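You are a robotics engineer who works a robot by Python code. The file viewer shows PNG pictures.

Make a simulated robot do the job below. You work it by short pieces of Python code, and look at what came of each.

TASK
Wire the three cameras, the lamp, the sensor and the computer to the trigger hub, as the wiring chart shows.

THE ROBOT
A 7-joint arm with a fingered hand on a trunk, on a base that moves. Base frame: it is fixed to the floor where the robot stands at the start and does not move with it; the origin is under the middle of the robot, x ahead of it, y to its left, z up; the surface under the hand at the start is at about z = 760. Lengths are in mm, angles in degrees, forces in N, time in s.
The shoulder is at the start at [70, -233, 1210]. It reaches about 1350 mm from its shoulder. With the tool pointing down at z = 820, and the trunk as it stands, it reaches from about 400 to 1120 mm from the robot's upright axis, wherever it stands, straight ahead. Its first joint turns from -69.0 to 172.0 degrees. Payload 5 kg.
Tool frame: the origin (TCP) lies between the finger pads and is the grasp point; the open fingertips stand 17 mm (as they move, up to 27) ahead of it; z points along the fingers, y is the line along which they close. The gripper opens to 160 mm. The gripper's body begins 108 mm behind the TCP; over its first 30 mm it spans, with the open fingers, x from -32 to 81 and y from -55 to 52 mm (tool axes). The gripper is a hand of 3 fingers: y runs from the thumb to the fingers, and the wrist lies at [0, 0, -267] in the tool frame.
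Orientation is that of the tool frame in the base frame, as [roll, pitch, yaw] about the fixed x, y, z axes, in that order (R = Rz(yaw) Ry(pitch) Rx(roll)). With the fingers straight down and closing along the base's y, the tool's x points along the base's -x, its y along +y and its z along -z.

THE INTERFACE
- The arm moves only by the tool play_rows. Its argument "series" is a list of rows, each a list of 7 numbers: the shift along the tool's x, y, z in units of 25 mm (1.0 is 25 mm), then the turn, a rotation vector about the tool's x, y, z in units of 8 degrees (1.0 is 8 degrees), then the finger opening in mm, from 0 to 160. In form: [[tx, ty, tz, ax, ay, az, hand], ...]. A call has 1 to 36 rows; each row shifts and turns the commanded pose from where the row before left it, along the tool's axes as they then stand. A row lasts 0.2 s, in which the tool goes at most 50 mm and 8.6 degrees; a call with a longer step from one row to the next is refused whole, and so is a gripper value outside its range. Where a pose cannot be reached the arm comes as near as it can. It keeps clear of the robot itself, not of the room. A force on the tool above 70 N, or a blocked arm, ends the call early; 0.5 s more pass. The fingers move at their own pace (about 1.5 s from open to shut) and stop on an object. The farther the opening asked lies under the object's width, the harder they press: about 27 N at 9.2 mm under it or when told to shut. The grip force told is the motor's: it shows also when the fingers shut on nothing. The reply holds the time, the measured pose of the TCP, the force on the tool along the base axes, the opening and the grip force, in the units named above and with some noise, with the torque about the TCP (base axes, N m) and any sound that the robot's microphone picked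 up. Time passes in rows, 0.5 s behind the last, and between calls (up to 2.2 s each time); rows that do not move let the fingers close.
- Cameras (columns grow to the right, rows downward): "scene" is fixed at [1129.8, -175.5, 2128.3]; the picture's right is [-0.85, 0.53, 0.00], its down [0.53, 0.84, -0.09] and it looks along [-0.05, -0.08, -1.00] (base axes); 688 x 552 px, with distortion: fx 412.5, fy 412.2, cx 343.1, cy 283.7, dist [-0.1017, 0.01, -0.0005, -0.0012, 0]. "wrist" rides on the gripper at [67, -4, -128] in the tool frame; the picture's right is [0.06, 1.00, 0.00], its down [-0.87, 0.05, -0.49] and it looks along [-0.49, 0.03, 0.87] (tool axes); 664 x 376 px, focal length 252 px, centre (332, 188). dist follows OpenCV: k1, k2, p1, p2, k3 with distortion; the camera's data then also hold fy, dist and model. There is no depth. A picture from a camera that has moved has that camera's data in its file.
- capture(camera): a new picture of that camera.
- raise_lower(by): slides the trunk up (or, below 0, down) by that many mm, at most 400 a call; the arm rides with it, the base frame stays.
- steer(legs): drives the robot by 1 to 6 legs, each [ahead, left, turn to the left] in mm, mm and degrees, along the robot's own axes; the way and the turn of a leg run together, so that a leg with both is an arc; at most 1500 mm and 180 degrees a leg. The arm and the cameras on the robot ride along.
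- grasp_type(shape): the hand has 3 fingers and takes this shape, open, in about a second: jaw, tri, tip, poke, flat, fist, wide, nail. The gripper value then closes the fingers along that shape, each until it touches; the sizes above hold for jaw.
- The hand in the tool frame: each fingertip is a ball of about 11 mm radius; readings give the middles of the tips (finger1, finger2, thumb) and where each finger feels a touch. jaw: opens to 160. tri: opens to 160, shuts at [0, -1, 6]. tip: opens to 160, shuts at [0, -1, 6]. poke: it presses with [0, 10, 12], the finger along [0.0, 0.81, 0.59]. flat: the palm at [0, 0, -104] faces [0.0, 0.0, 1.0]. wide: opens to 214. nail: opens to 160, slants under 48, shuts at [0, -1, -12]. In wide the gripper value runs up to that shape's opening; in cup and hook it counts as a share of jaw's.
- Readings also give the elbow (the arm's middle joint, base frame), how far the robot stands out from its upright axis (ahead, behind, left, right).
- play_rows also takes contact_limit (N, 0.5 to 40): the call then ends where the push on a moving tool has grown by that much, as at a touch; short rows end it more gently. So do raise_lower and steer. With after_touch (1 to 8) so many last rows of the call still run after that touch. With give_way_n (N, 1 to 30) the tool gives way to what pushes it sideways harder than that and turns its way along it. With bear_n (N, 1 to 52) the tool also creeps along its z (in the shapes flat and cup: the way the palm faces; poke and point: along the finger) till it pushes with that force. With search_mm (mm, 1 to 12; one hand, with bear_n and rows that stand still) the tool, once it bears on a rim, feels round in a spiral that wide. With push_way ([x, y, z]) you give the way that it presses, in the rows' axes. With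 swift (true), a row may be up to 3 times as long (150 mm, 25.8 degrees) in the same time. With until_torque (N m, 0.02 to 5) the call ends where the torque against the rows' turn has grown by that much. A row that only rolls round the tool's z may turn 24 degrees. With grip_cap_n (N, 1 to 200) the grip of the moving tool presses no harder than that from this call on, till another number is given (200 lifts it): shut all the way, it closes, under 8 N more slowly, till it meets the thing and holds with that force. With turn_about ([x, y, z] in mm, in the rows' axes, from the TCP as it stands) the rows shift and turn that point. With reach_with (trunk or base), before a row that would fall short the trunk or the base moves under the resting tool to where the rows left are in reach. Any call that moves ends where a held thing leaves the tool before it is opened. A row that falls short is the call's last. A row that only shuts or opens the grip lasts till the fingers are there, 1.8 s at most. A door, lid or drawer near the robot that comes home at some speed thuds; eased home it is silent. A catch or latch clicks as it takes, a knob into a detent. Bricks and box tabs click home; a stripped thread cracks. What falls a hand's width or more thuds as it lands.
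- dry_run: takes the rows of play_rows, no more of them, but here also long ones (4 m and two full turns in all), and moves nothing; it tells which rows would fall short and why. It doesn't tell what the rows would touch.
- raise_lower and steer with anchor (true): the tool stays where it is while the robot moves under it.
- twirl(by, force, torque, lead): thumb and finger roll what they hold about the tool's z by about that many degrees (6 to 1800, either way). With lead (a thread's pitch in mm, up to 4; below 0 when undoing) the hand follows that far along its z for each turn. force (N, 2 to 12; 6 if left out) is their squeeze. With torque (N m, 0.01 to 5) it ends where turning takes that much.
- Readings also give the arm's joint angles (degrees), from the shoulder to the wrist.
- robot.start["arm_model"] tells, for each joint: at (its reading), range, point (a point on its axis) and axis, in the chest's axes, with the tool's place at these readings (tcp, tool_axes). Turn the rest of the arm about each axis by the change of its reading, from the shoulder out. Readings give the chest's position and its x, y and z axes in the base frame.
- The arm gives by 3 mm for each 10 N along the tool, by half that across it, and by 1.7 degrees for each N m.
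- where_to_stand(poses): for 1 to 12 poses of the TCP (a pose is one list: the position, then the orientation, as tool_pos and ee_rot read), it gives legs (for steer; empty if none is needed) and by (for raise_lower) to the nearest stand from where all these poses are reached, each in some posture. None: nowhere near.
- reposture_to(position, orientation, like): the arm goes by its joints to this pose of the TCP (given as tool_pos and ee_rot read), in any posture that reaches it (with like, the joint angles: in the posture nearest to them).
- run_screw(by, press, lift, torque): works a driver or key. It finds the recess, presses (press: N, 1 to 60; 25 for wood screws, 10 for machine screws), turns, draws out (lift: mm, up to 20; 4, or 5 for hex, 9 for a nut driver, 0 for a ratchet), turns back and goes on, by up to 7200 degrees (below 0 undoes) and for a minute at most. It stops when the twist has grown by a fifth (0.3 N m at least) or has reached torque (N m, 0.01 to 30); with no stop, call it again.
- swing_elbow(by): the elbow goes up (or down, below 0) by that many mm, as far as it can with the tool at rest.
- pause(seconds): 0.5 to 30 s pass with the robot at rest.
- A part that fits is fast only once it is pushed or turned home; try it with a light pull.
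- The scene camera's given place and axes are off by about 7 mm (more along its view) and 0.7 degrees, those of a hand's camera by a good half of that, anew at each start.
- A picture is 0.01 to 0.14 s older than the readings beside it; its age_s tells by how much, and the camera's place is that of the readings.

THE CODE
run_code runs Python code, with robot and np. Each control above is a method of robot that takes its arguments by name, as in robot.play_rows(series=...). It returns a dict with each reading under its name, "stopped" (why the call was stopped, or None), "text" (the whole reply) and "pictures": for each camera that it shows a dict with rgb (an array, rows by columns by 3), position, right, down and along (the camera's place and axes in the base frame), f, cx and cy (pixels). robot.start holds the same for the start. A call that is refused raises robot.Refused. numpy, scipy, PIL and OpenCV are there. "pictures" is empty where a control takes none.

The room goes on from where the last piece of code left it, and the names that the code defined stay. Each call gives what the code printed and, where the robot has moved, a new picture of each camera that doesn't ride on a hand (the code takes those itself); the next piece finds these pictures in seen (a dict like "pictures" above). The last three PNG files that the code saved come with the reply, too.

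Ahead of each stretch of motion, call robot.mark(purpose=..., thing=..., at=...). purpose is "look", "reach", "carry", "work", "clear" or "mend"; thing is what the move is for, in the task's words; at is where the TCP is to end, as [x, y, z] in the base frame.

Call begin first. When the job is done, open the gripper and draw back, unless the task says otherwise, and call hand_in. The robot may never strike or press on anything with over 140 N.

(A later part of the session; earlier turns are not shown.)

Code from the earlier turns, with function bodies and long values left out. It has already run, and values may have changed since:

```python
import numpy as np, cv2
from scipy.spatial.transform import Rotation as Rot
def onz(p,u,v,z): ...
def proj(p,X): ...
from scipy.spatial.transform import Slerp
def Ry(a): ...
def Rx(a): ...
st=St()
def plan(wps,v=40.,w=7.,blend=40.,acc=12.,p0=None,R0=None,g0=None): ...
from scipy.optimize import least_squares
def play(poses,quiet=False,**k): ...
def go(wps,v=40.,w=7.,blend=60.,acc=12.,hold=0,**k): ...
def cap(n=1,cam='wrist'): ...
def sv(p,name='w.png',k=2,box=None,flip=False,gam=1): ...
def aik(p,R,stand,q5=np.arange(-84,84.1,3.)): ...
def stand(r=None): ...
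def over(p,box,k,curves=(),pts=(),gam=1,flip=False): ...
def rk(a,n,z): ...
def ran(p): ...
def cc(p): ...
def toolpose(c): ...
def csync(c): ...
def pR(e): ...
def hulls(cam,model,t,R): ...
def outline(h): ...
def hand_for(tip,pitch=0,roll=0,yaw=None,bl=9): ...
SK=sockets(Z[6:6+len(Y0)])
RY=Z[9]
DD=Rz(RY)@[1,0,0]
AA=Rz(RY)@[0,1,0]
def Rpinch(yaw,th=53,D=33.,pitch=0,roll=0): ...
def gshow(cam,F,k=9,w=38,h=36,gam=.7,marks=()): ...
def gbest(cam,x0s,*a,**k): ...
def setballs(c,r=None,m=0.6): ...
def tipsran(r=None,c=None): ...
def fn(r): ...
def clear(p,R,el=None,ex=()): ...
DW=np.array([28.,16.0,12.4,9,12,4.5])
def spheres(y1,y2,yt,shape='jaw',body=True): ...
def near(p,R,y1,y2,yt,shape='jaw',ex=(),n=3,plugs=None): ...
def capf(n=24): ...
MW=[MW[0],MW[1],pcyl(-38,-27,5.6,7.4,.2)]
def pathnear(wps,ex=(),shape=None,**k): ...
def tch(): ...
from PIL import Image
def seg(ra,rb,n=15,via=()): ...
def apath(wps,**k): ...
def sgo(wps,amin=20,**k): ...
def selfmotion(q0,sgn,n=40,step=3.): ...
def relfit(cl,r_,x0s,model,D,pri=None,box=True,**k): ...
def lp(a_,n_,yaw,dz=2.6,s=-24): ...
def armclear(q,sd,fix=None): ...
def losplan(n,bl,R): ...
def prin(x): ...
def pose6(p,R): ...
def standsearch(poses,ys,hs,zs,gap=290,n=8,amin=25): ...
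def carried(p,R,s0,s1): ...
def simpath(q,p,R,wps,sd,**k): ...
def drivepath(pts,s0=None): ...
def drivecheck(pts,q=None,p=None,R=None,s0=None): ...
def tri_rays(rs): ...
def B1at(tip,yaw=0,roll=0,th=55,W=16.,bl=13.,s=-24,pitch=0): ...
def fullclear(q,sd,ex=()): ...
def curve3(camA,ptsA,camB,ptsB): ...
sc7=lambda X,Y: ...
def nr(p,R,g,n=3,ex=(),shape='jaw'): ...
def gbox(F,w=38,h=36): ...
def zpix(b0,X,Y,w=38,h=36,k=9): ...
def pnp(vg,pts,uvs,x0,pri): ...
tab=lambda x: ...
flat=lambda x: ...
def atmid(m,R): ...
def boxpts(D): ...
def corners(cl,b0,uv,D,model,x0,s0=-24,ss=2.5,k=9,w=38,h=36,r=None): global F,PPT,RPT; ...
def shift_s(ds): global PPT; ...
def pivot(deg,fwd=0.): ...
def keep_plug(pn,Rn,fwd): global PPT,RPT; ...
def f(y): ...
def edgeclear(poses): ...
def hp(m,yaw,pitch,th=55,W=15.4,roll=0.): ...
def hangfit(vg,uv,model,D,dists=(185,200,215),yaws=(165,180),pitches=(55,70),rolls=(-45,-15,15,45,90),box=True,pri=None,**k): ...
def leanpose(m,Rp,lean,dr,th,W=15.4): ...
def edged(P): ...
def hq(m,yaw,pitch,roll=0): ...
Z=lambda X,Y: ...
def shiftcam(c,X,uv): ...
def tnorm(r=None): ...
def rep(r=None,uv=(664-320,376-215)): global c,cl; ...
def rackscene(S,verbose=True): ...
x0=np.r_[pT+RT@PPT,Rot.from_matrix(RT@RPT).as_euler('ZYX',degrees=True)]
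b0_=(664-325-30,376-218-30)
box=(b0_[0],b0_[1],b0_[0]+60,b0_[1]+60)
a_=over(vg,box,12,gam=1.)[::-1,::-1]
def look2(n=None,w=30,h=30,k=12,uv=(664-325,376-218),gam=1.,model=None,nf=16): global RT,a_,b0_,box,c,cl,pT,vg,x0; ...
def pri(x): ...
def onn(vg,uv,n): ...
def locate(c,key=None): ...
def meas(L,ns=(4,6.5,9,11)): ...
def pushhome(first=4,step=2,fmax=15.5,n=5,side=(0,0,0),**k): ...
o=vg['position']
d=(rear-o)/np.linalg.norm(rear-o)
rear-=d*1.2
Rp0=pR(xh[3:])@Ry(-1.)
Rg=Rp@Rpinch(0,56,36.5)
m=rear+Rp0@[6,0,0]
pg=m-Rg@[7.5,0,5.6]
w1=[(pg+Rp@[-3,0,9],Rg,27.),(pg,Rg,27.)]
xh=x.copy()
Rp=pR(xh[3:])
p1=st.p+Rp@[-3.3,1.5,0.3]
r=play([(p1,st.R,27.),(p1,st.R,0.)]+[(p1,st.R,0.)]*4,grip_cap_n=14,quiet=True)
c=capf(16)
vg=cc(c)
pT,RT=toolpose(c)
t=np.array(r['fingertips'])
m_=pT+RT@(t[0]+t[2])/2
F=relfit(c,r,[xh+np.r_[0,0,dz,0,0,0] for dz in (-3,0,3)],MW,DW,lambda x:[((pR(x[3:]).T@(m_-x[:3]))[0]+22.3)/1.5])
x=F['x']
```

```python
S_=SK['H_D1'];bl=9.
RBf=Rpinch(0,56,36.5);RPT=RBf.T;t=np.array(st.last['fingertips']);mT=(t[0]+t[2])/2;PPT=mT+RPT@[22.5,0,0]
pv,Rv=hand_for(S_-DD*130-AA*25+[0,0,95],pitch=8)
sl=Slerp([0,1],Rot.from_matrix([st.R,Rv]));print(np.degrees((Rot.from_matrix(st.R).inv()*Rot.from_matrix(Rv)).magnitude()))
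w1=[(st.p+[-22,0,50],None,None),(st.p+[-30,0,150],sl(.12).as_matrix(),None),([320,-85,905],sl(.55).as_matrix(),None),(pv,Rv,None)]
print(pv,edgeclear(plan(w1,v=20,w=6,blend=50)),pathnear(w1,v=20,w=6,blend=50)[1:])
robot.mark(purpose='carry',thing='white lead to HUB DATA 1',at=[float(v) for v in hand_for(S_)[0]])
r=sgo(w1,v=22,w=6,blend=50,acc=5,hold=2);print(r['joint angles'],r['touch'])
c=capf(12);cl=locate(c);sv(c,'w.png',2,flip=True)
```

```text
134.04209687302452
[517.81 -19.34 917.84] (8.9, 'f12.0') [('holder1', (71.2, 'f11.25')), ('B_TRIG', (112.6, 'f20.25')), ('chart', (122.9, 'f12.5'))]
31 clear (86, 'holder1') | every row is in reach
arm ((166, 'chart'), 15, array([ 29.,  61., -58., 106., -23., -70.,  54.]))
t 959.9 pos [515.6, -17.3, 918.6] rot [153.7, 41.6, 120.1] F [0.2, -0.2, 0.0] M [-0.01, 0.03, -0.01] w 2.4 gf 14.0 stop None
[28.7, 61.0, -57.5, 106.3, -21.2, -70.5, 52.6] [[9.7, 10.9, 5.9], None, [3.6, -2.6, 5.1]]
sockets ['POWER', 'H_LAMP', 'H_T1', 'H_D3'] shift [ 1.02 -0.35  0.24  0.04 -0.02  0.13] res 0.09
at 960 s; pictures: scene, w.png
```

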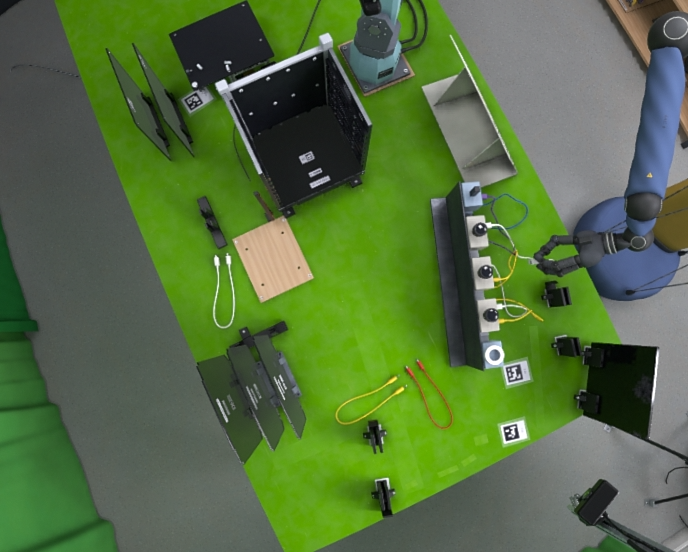

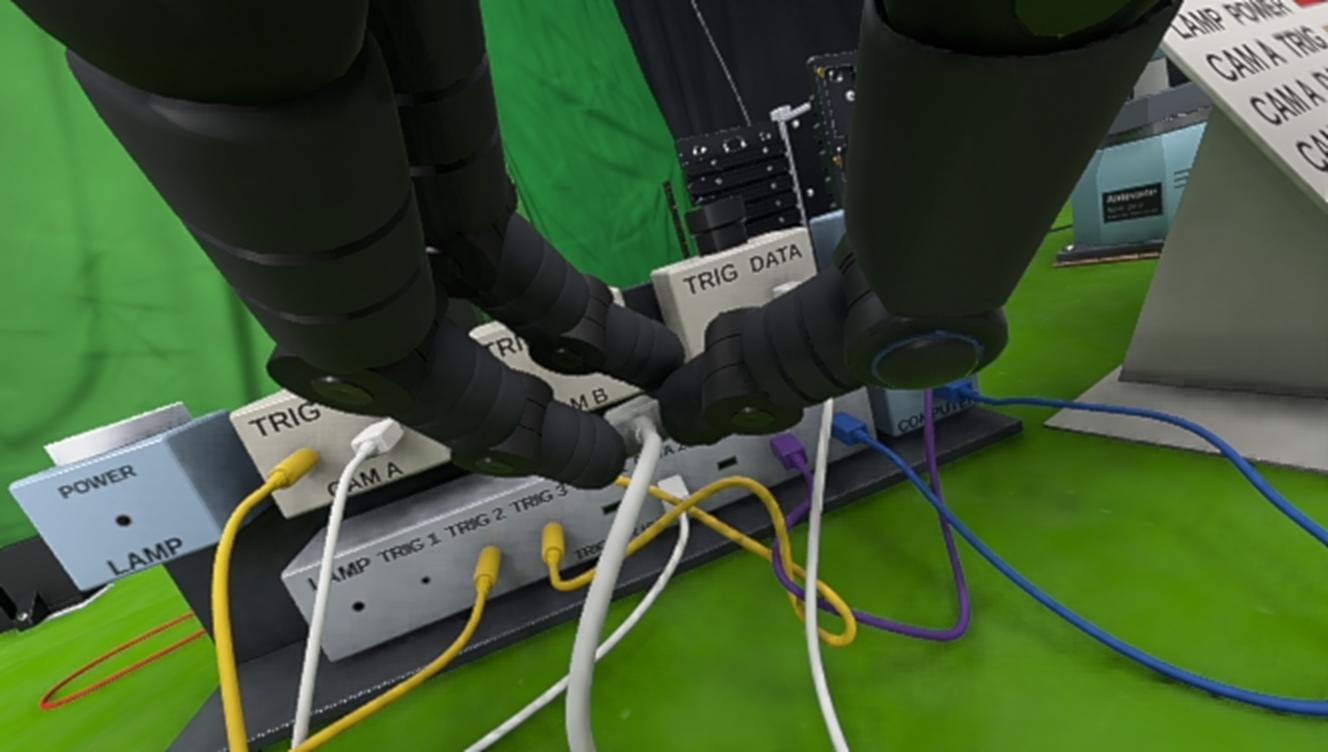

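```python
S=cap(16,'scene');sv(S,'o.png',k=10,box=(470,215,560,300));CV=cl
sv(c,'w.png',k=5,box=(664-480,376-340,664-250,376-200),flip=True)
```

```text
at 960 s; pictures: o.png, w.png
```

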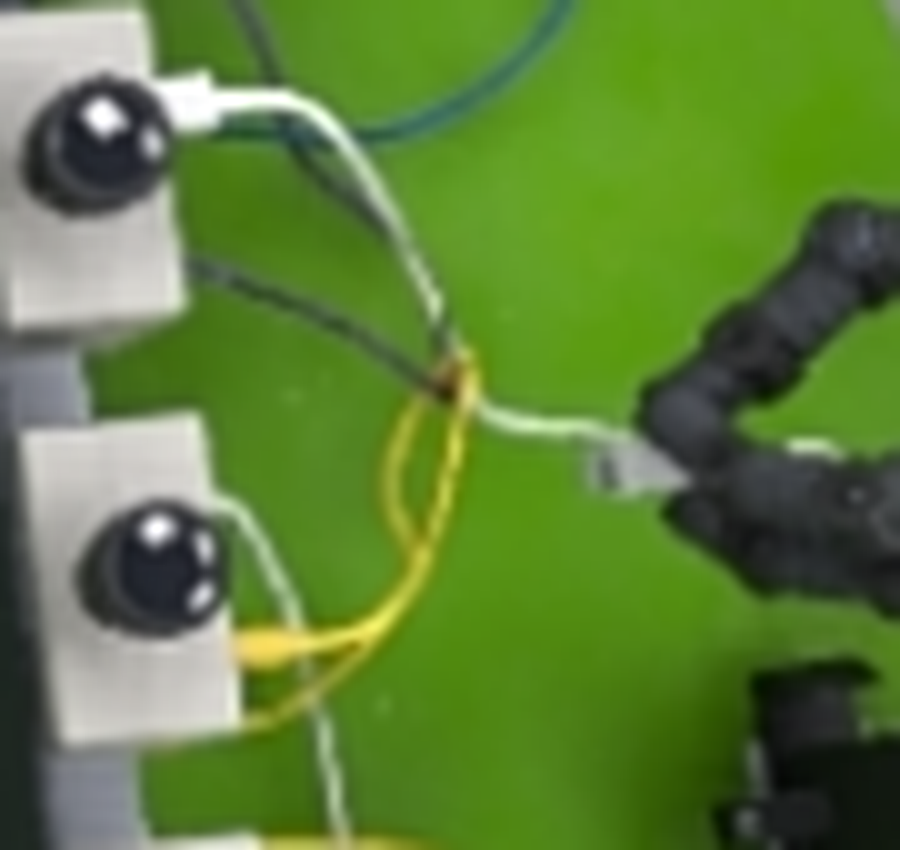

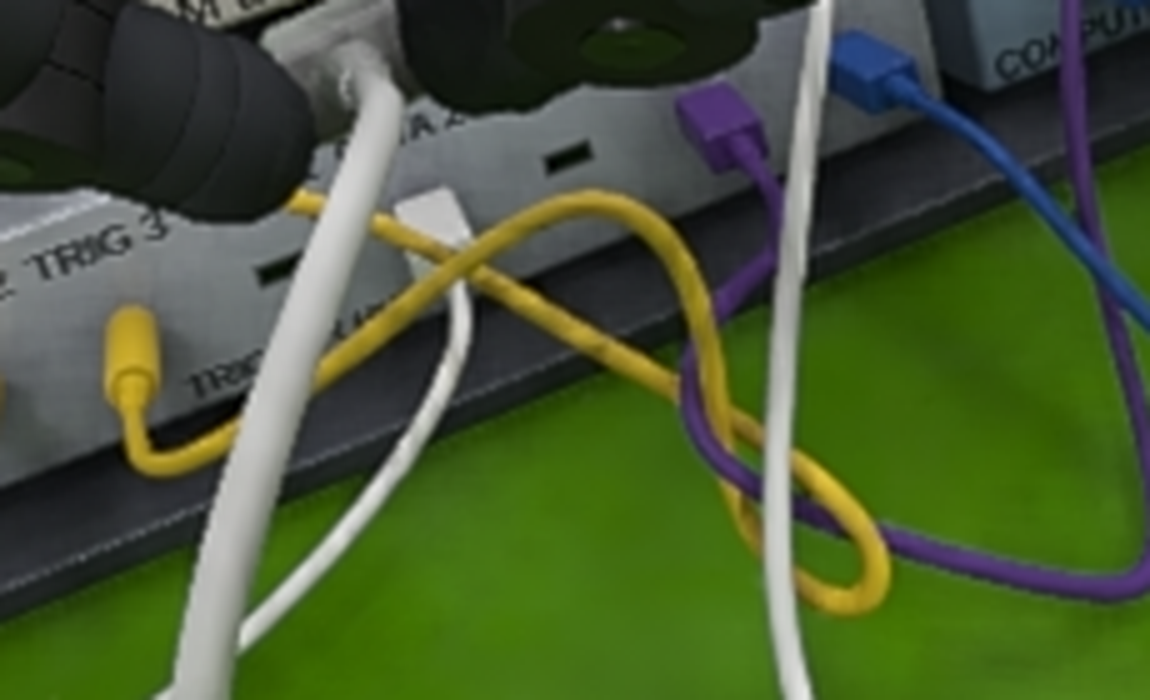

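```python
vg=cc(cl)
W_=lambda X,Y:(664-250-X/5-.5,376-200-Y/5-.5)
Sx=lambda X,Y:(470+X/10-.5,215+Y/10-.5)
print(ran(onz(S,*Sx(265,650),906.5)),ran(onz(S,*Sx(190,100),912)))
low=curve3(vg,[W_(*u) for u in [(140,460),(230,435),(330,370),(460,265),(590,200),(680,260),(720,420),(750,540),(840,600)]],S,[Sx(*u) for u in [(150,745),(250,725),(320,690),(375,635),(420,560),(395,500),(395,450),(425,390),(460,350)]])
upp=curve3(vg,[W_(*u) for u in [(300,203),(400,235),(550,315),(680,385),(800,465),(875,560)]],S,[Sx(*u) for u in [(290,645),(370,630),(420,570),(450,480),(470,400),(460,350)]])
print(np.array([ran(p) for p in low]).round());print(np.array([ran(p) for p in upp]).round())
pe,Re=hand_for(S_+DD*9);Sp,lab=spheres(16,0,-13);Pp=pe+Sp[:,:3]@Re.T
for l in ('f10.0','f11.0','f12.0','f12.75','f20.0','f21.0','f22.0','th0.0','th1.0','th2.0','th2.75','cam','palm'):print(l,ran(Pp[lab.index(l)]).round())
print(near(pe,Re,16,0,-13,n=5))
```

```text
[ 21.78  16.39 906.5 ] [-147.42   14.09  912.  ]
[[ 40.  48. 805.]
 [ 16.  84. 825.]
 [ -6.  97. 839.]
 [-35.  91. 845.]
 [-59. 101. 853.]
 [-68. 114. 843.]
 [-66. 119. 815.]
 [-64. 125. 795.]
 [-73. 136. 787.]]
[[-11.  90. 867.]
 [-25. 100. 860.]
 [-44. 115. 843.]
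 [-59. 126. 829.]
 [-73. 133. 812.]
 [-79. 140. 796.]]
f10.0 [ 15.  23. 810.]
f11.0 [ 34.  33. 827.]
f12.0 [ 47.  62. 855.]
f12.75 [ 33.  98. 873.]
f20.0 [-12.  11. 826.]
f21.0 [  8.  20. 844.]
f22.0 [ 28.  48. 875.]
th0.0 [-18.  22. 811.]
th1.0 [-31.  42. 818.]
th2.0 [-58.  78. 828.]
th2.75 [-47. 107. 855.]
cam [  3. 166. 827.]
palm [-47. 127. 885.]
[(-3.8, 'H_D2', 'th1.0'), (-0.8, 'H_T3', 'f10.75'), (1.0, 'hub', 'f2nail'), (18.4, 'B_TRIG', 'f22.25'), (23.8, 'tops', 'f21.25')]
at 960 s; pictures: none, as the robot has not moved
```

```python
look2(None,uv=(664-320,376-215),gam=.7)
W=[((24,112,858),14),((24,68,842),12),((8,35,822),5),((0,20,813),0)]
w1=[(*hand_for(rk(*p_),pitch=pi_),None) for p_,pi_ in W]
print(pathnear(w1,v=10,w=3,blend=15))
```

```text
sockets ['POWER', 'H_LAMP', 'H_T1', 'H_D3'] shift [ 1.02 -0.34  0.24  0.04 -0.02  0.13] res 0.0885
F [ 0.1 -0.2 -0.4] gf 14.0 ypr [-0.   8.1  0.1] tip [-23.5 130.9  96.8] [[-8.6, -0.9, 1.3], None, [9.3, 0.1, 0.5]]
[('holder1', (0.1, 'cam')), ('H_T3', (12.4, 'f10.5')), ('H_D2', (12.5, 'th0.0')), ('B_TRIG', (36.0, 'f21.25'))]
at 960 s; pictures: f.png, w.png
```

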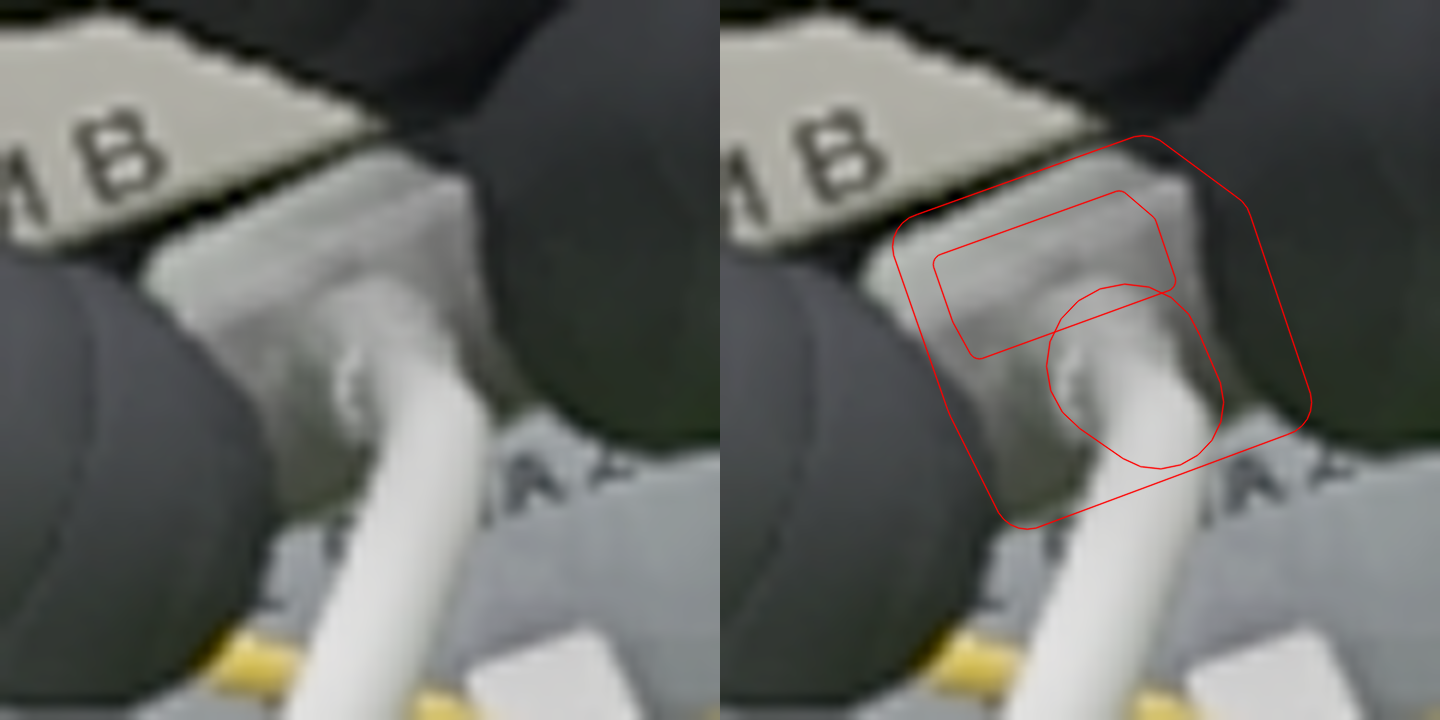

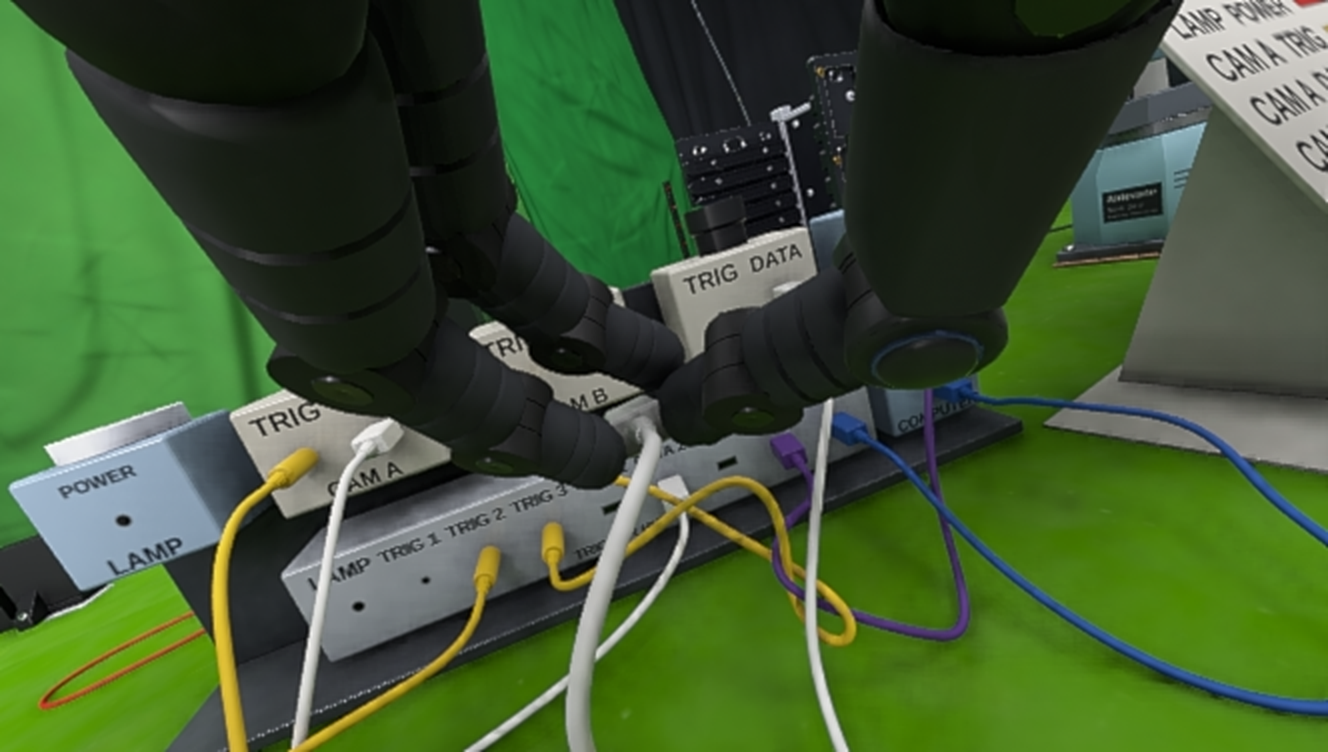

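```python
def boxfit(pts,lines,s0=-22.5,ss=0.5,hw=7.6,hh=5.8,L=29.,model=None,k=12):
    global RPT,PPT,x0
    Pn={'FL':(-.3,hw,hh),'FR':(-.3,-hw,hh),'TL':(-L,hw,hh),'TR':(-L,-hw,hh),'BL':(-L,hw,-hh),'BR':(-L,-hw,-hh),'RE':(-L-10,0,0),'FBL':(-.3,hw,-hh),'FBR':(-.3,-hw,-hh)}
    t=np.array(st.last['fingertips']);m_=pT+RT@(t[0]+t[2])/2;Z=lambda u:np.array(zpix(b0_,*u,w=30,h=30,k=k))
    def f(x):
        R=pR(x[3:]);U={n:proj(vg,x[:3]+R@q)[0] for n,q in Pn.items()};o=[(U[n]-Z(u))/.4 for n,u in pts.items()]
        for (a,b),u in lines:
            e=U[b]-U[a];e/=np.linalg.norm(e);v=Z(u)-U[a];o.append([(e[0]*v[1]-e[1]*v[0])/.4])
        o.append([((R.T@(m_-x[:3]))[0]-s0)/ss]);return np.concatenate(o)
    so=least_squares(f,x0);x=so.x;RPT,PPT=RT.T@pR(x[3:]),RT.T@(x[:3]-pT);x0=x
    print('res',so.fun.round(1),'ypr',(x[3:]-[RY,0,0]).round(1),'tip',(ran(x[:3]+pR(x[3:])@[bl,0,0])-ran(S_)).round(1),'balls',[(pR(x[3:]).T@(pT+RT@q-x[:3])).round(1).tolist() for q in t])
    b_=over(vg,box,k,[outline(q) for q in hulls(vg,MW if model is None else model,x[:3],pR(x[3:]))],gam=.7)[::-1,::-1];Image.fromarray(np.hstack([a_,b_])).save('f.png');return x
x=boxfit({'FL':(150,266),'FR':(390,150),'RE':(405,385)},[(('TL','TR'),(200,338)),(('TL','TR'),(400,228)),(('BL','BR'),(290,522)),(('BL','BR'),(530,405))])
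csync(cl)
W=[((18,108,860),19,3),((20,66,843),15,2),((7,35,822),6,0),((0,20,813),0,0)]
w1=[(*hand_for(rk(*p_),pitch=pi_,yaw=RY+yw),None) for p_,pi_,yw in W]
print(pathnear(w1,v=10,w=3,blend=15));print(apath(w1,v=10,w=3,blend=15))
```

```text
res [ 0.5 -0.7 -0.5  0.9 -0.3 -0.7  4.8  3.2 -4.5 -3.  -1.6] ypr [ 0.4 11.1 -7. ] tip [-22.  129.8  95.3] balls [[-23.6, 15.4, 0.6], [-14.9, -14.1, 16.2], [-23.1, -17.3, -2.4]]
[('holder1', (3.7, 'cam')), ('H_D2', (12.4, 'th0.0')), ('H_T3', (15.0, 'f10.25')), ('B_TRIG', (35.8, 'f21.25'))]
((64, 'holder1'), 38, array([ 35.,  53., -76.,  83.,  20., -55.,  33.]))
at 960 s; pictures: f.png
```

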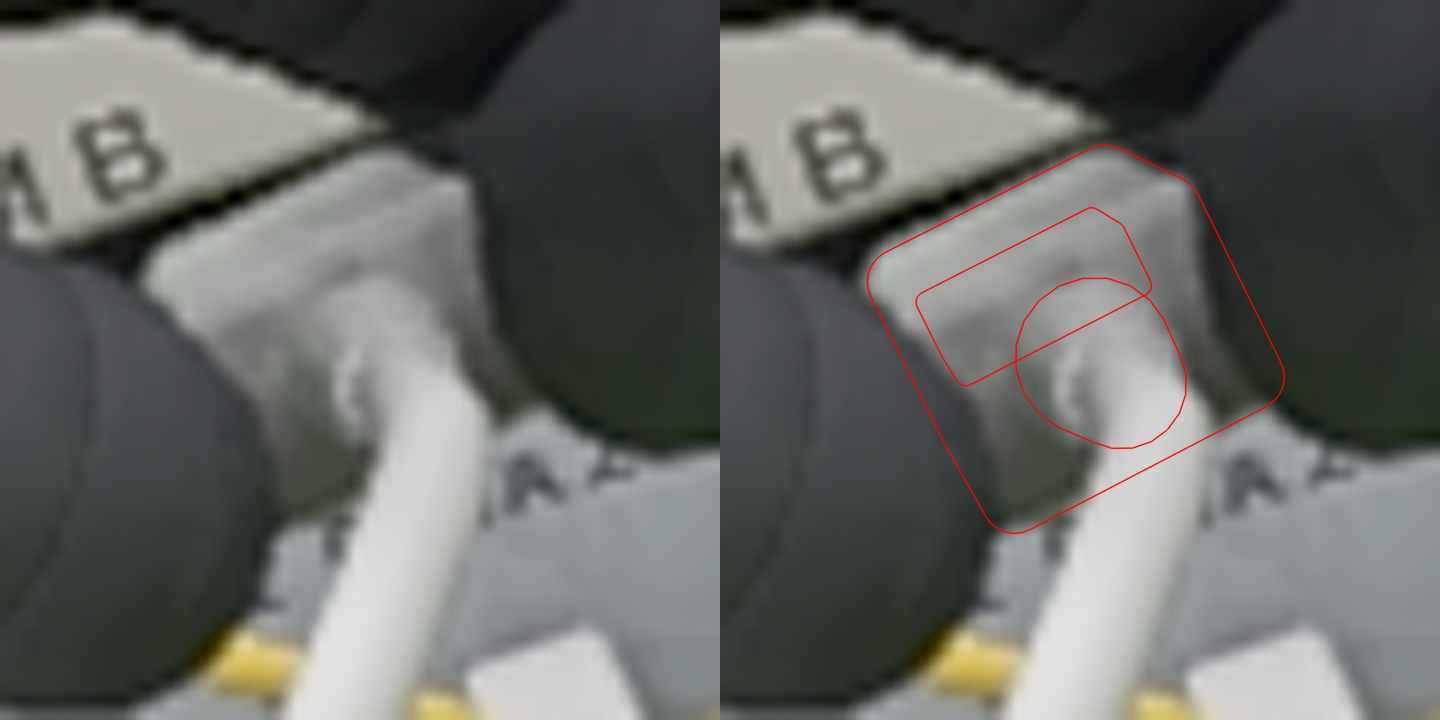

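```python
W=[((18,108,862),24,8),((20,66,843),20,7),((7,35,822),10,3),((0,20,813),2,0)]
w1=[(*hand_for(rk(*p_),pitch=pi_,yaw=RY+yw),None) for p_,pi_,yw in W]
for p_,R_,_ in w1:print(near(p_,R_,18,2,-11.5,n=3),ran(p_+R_@[67,-4,-128]).round())
print(pathnear(w1,v=10,w=3,blend=15))
r=sgo(w1[:2],v=10,w=3,blend=20,acc=3,hold=2);print(fn(r),r['touch'])
c=capf(6);sv(c,'w.png',2,flip=True)
```

```text
[(67.4, 'holder1', 'cam'), (73.8, 'B_TRIG', 'f20.75'), (100.2, 'table', 'thnail')] [  6. 261. 953.]
[(38.3, 'B_TRIG', 'f21.0'), (38.5, 'holder1', 'cam'), (62.1, 'H_T3', 'f1nail')] [ 10. 225. 923.]
[(20.2, 'holder1', 'cam'), (27.6, 'H_T3', 'f10.0'), (28.0, 'H_D2', 'th0.0')] [  7. 206. 873.]
[(12.3, 'H_D2', 'th0.0'), (15.3, 'H_T3', 'f10.25'), (24.4, 'holder1', 'cam')] [  9. 196. 840.]
[('H_D2', (12.5, 'th0.0')), ('H_T3', (15.2, 'f10.25')), ('holder1', (17.2, 'cam')), ('B_TRIG', (31.9, 'f21.5'))]
13 clear (42, 'holder1') | every row is in reach
arm ((160, 'holder1'), 38, array([ 28.,  56., -50.,  91., -29., -50.,  51.]))
t 963.0 pos [594.9, -12.4, 858.7] rot [152.9, 30.4, 124.8] F [-0.1, -0.3, -0.2] M [-0.04, -0.01, -0.03] w 2.7 gf 13.8 stop None
[-0.37 -0.09  0.06] [[10.3, 11.8, 5.2], None, [3.2, -3.1, 4.7]]
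at 963 s; pictures: scene, w.png
```

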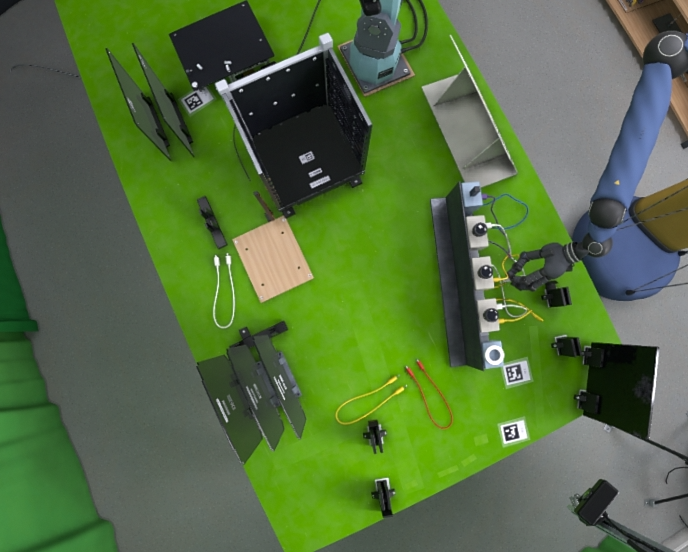

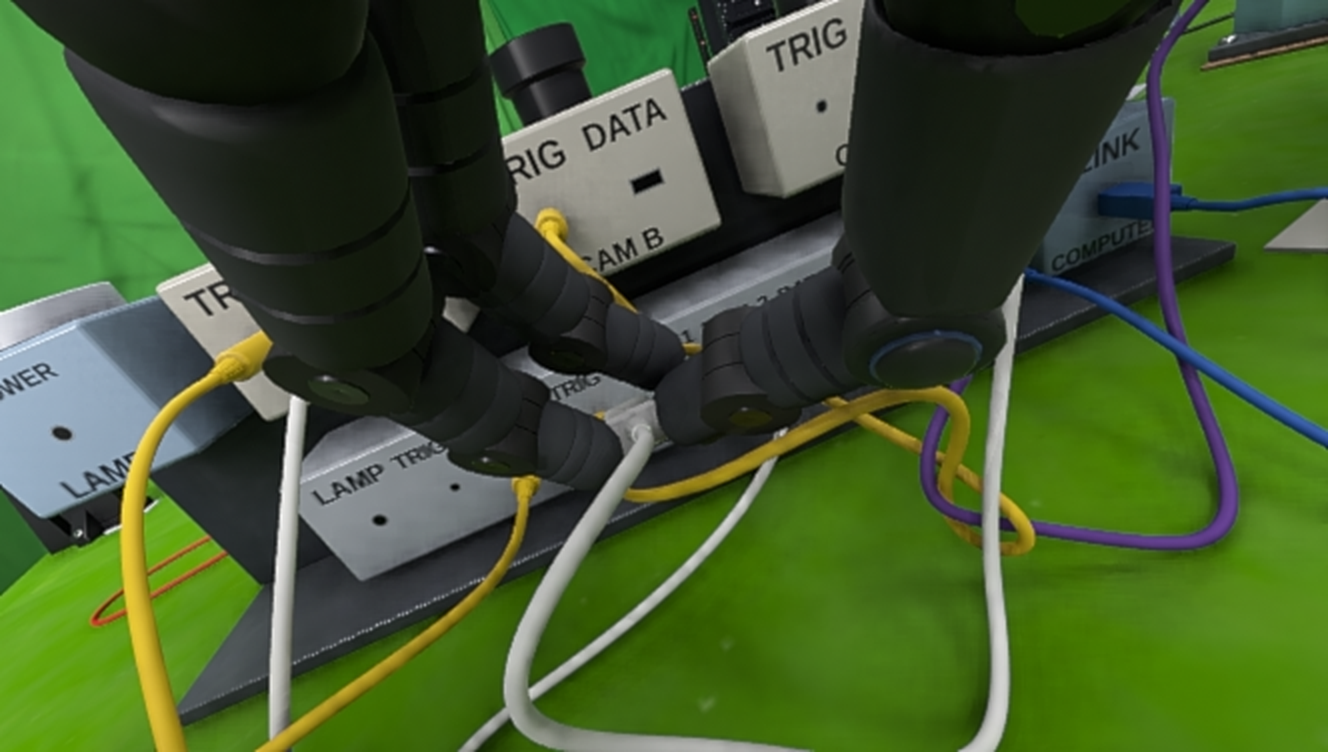

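```python
W=[((13,58,820),14,5),((4,35,813),6,2),((0,18,812),1,0)]
w1=[(*hand_for(rk(*p_),pitch=pi_,yaw=RY+yw),None) for p_,pi_,yw in W]
print(pathnear(w1,v=8,w=3,blend=15))
r=sgo(w1,v=8,w=3,blend=15,acc=3,hold=2);print(fn(r),r['touch'])
look2('H_D1',uv=(664-320,376-215),gam=.7)
```

```text
[('holder1', (11.1, 'cam')), ('H_D2', (12.0, 'th0.0')), ('H_T3', (13.2, 'f10.25')), ('B_TRIG', (40.2, 'f21.0'))]
11 clear (19, 'holder1') | every row is in reach
arm ((66, 'holder1'), 53, array([ 32.,  52., -71.,  83.,  18., -55.,  31.]))
t 965.8 pos [625.7, -47.8, 817.1] rot [137.8, 45.1, 108.3] F [-0.3, 0.8, 0.8] M [-0.06, 0.0, 0.01] w 2.8 gf 14.1 stop None
[0.26 0.2  1.17] [[10.9, 11.9, 5.7], None, [3.2, -2.4, 4.5]]
sockets ['B_DATA', 'C_TRIG', 'H_LAMP', 'H_T1'] shift [ 0.86  0.97  0.58 -0.02  0.    0.03] res 0.0525
F [0.3 0.2 1.2] gf 14.1 ypr [ 0.2  1.  -0.3] tip [ 0.7 17.6  0.7] [[-8.1, 0.6, 0.8], None, [7.9, -0.5, 1.8]]
at 966 s; pictures: scene, f.png, w.png
```

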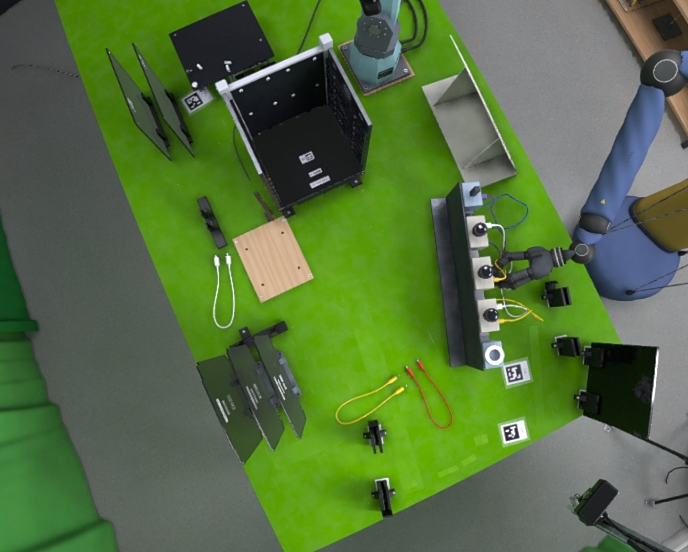

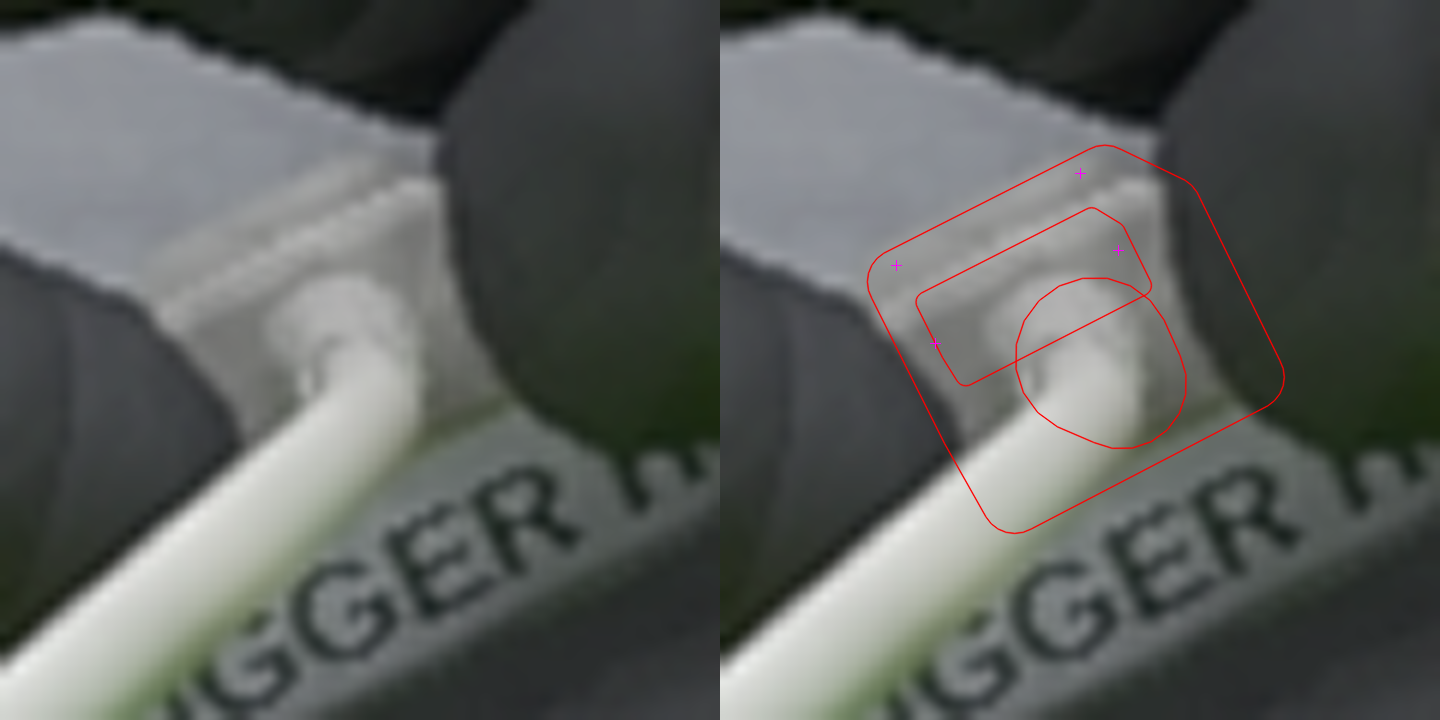

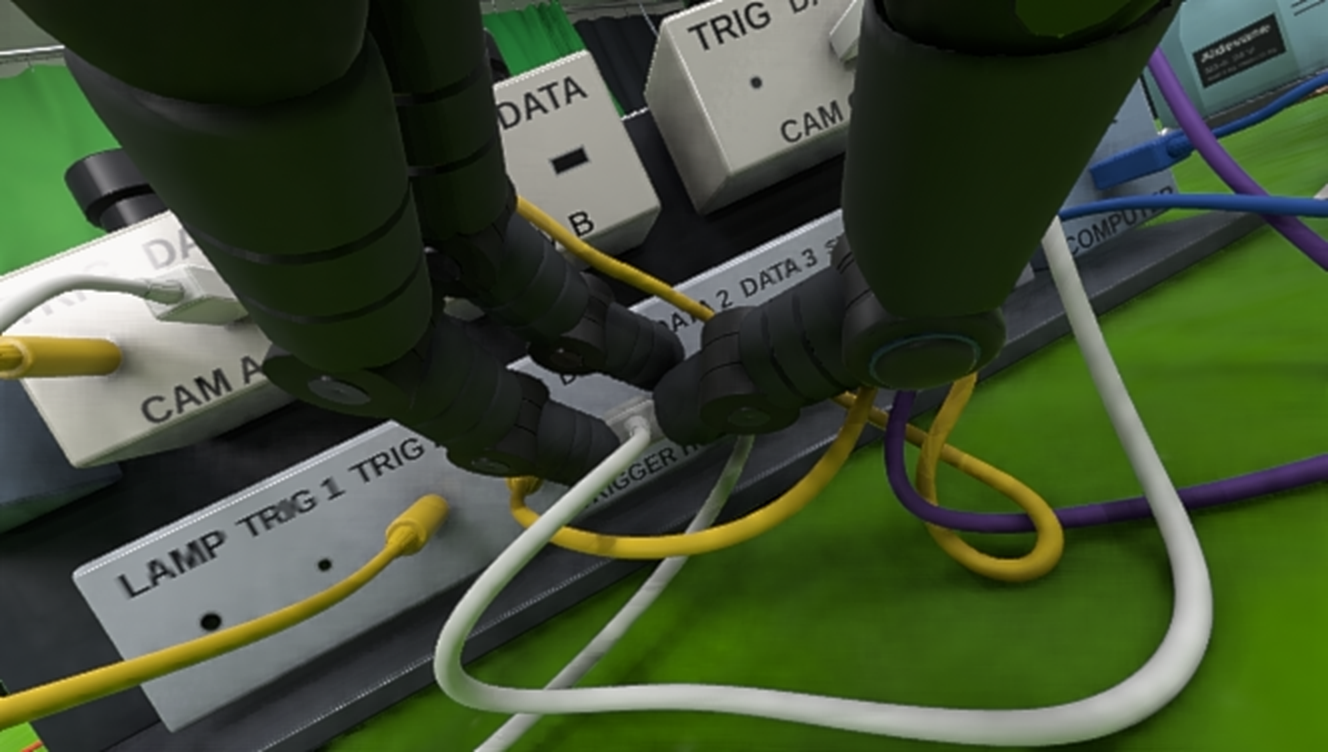

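```python
x=boxfit({'FL':(140,266),'FR':(368,151),'RE':(368,378)},[(('TL','TR'),(175,330)),(('TL','TR'),(400,212)),(('BL','BR'),(430,447)),(('BL','BR'),(510,407))]);csync(cl)
print(st.last['fingertips'])
t=np.array(st.last['fingertips'])
for pi_ in (0,3):
  for ro in (0,-3):
    for yw in (0,-2):
        pe,Re=hand_for(S_+DD*7.5,pitch=pi_,roll=ro,yaw=RY+yw);print(pi_,ro,yw,near(pe,Re,*t[:,1],n=3))
```

```text
res [ 1.3 -2.  -1.6  1.3 -1.1 -1.9  2.8  3.6 -2.2 -1.4 -1.3] ypr [-0.7  1.8 -2. ] tip [ 1.2 17.9  0.8] balls [[-22.9, 15.2, -0.2], [-14.6, -15.5, 15.3], [-23.4, -17.0, -2.9]]
[[15.3, 18.6, 7.5], [-15.6, 2.0, 3.0], [0.7, -10.1, 4.2]]
0 0 0 [(-4.3, 'H_D2', 'th1.0'), (3.6, 'hub', 'f2nail'), (3.8, 'H_T3', 'f10.5')]
0 0 -2 [(-2.3, 'H_D2', 'th1.0'), (2.6, 'H_T3', 'f10.5'), (4.3, 'hub', 'f2nail')]
0 -3 0 [(-4.1, 'H_D2', 'th1.0'), (2.8, 'H_T3', 'f10.75'), (3.6, 'hub', 'f2nail')]
0 -3 -2 [(-2.1, 'H_D2', 'th1.0'), (1.6, 'H_T3', 'f10.5'), (4.3, 'hub', 'f2nail')]
3 0 0 [(-4.0, 'H_D2', 'th1.0'), (3.2, 'hub', 'f2nail'), (4.8, 'H_T3', 'f10.5')]
3 0 -2 [(-2.1, 'H_D2', 'th1.0'), (3.7, 'H_T3', 'f10.5'), (3.9, 'hub', 'f2nail')]
3 -3 0 [(-3.6, 'H_D2', 'th1.0'), (3.1, 'hub', 'f2nail'), (3.8, 'H_T3', 'f10.5')]
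3 -3 -2 [(-1.7, 'H_D2', 'th1.0'), (2.6, 'H_T3', 'f10.5'), (3.8, 'hub', 'f2nail')]
at 966 s; pictures: f.png
```

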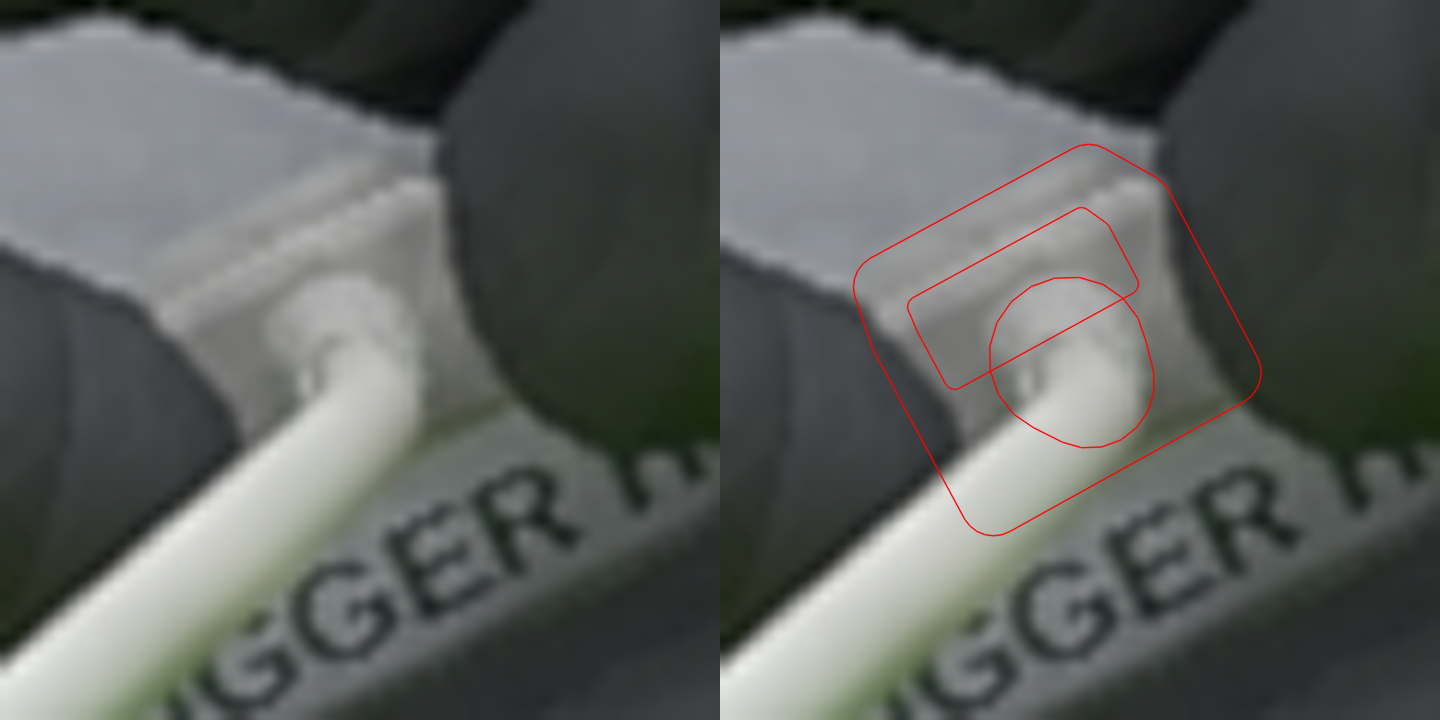

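```python
pe,Re=hand_for(S_-DD*3,pitch=2,roll=-1,yaw=RY-2)
r=go([(pe,Re,None)],v=4,w=2,acc=2,hold=2,quiet=True);look2('H_D1',uv=(664-320,376-215),gam=.9)
```

```text
sockets ['B_DATA', 'C_TRIG', 'H_LAMP', 'H_T1'] shift [ 1.88  0.88 -0.68  0.02  0.06  0.09] res 0.045
F [0.6 1.2 0.9] gf 13.7 ypr [-1.9  2.1 -0.7] tip [-0.4  4.   0. ] [[-7.5, 0.5, 1.3], None, [8.7, -0.7, 2.3]]
at 967 s; pictures: scene, f.png, w.png
```

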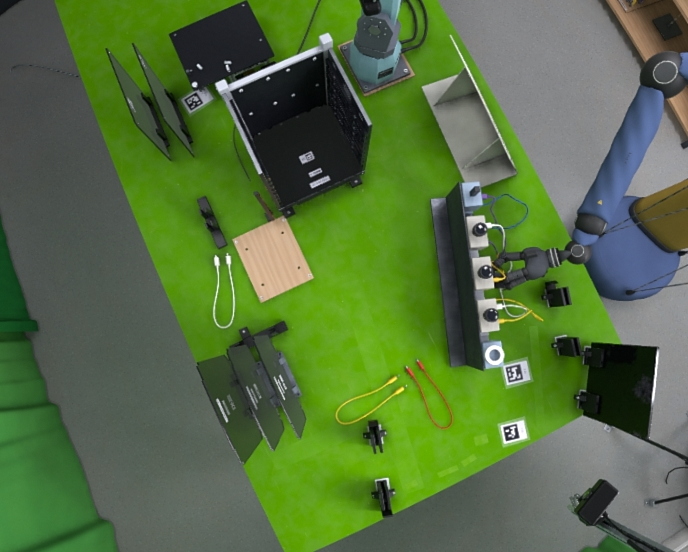

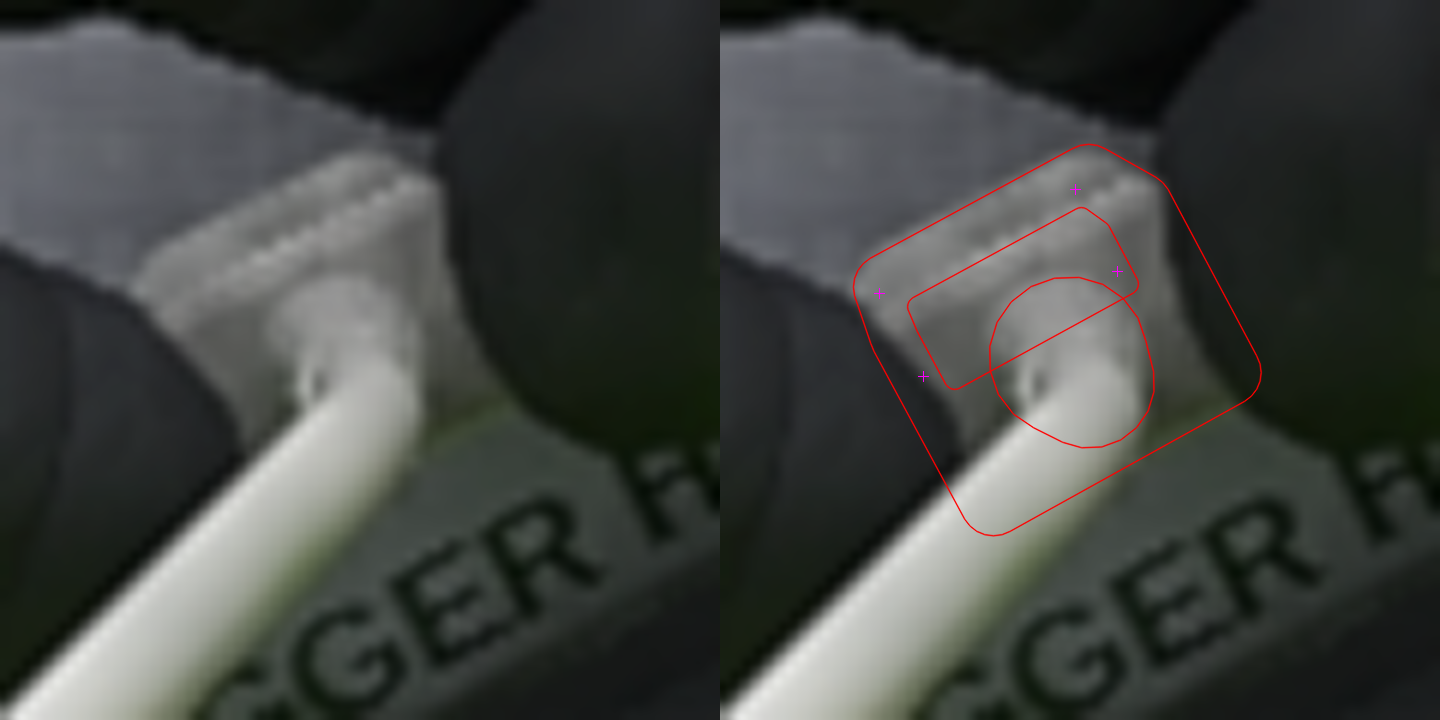

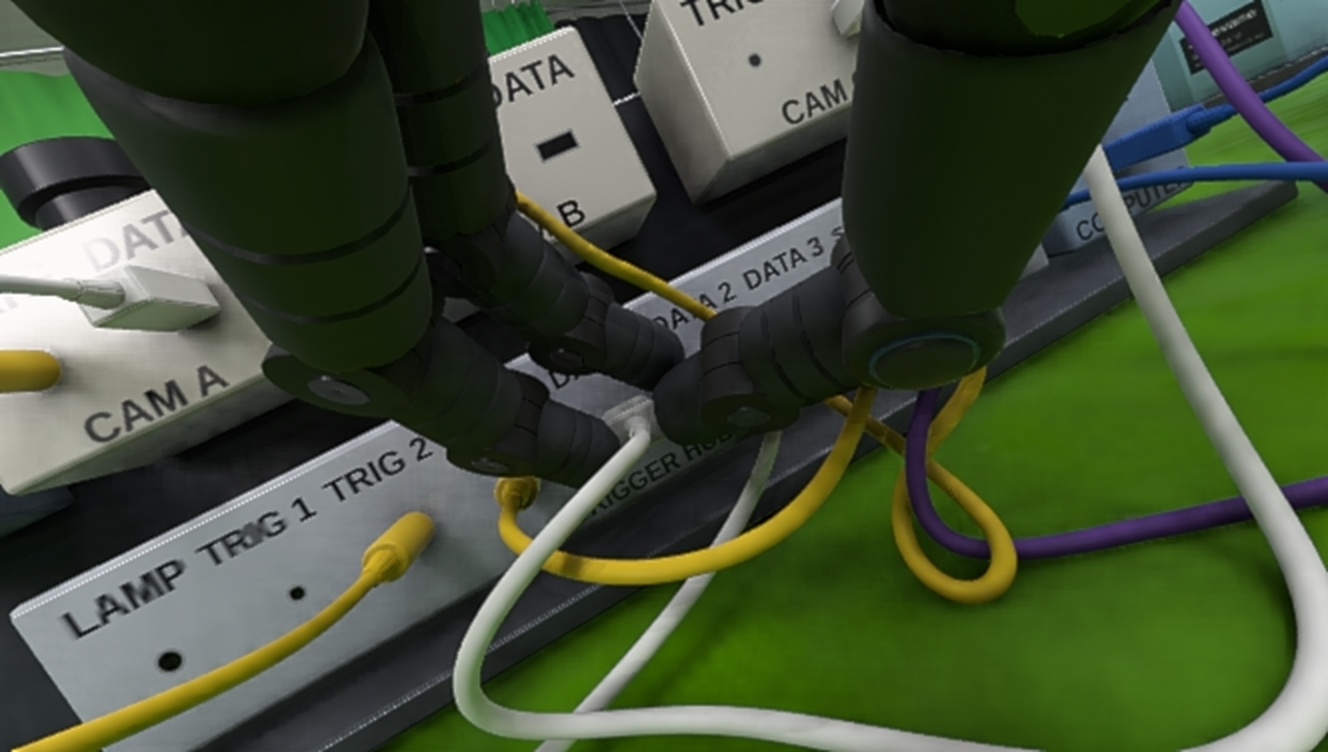

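```python
robot.mark(purpose='work',thing='white lead, plug into HUB DATA 1',at=[float(v) for v in st.p+DD*12])
r=go([(st.p+AA*0.5+DD*1.5,None,None),(st.p+AA*0.5+DD*8,None,None)],v=2,acc=2,blend=.5,hold=2,quiet=True);look2('H_D1',uv=(664-320,376-215),gam=.9,nf=8);print(tipsran(c=cl)-ran(S_))
```

```text
sockets ['B_DATA', 'C_TRIG', 'H_LAMP', 'H_T1'] shift [ 1.21 -0.38  0.29  0.02  0.02  0.04] res 0.039
F [-0.2  6.8  0.9] gf 14.6 ypr [-1.8  2.1 -0.7] tip [ 1.2 -1.7 -0.4] [[-7.8, 0.6, 0.9], None, [7.7, -1.3, 2.1]]
[[ 17.36  29.62   0.43]
 [-13.41  21.74  15.97]
 [-14.88  31.28  -1.93]]
at 969 s; pictures: scene, f.png, w.png
```

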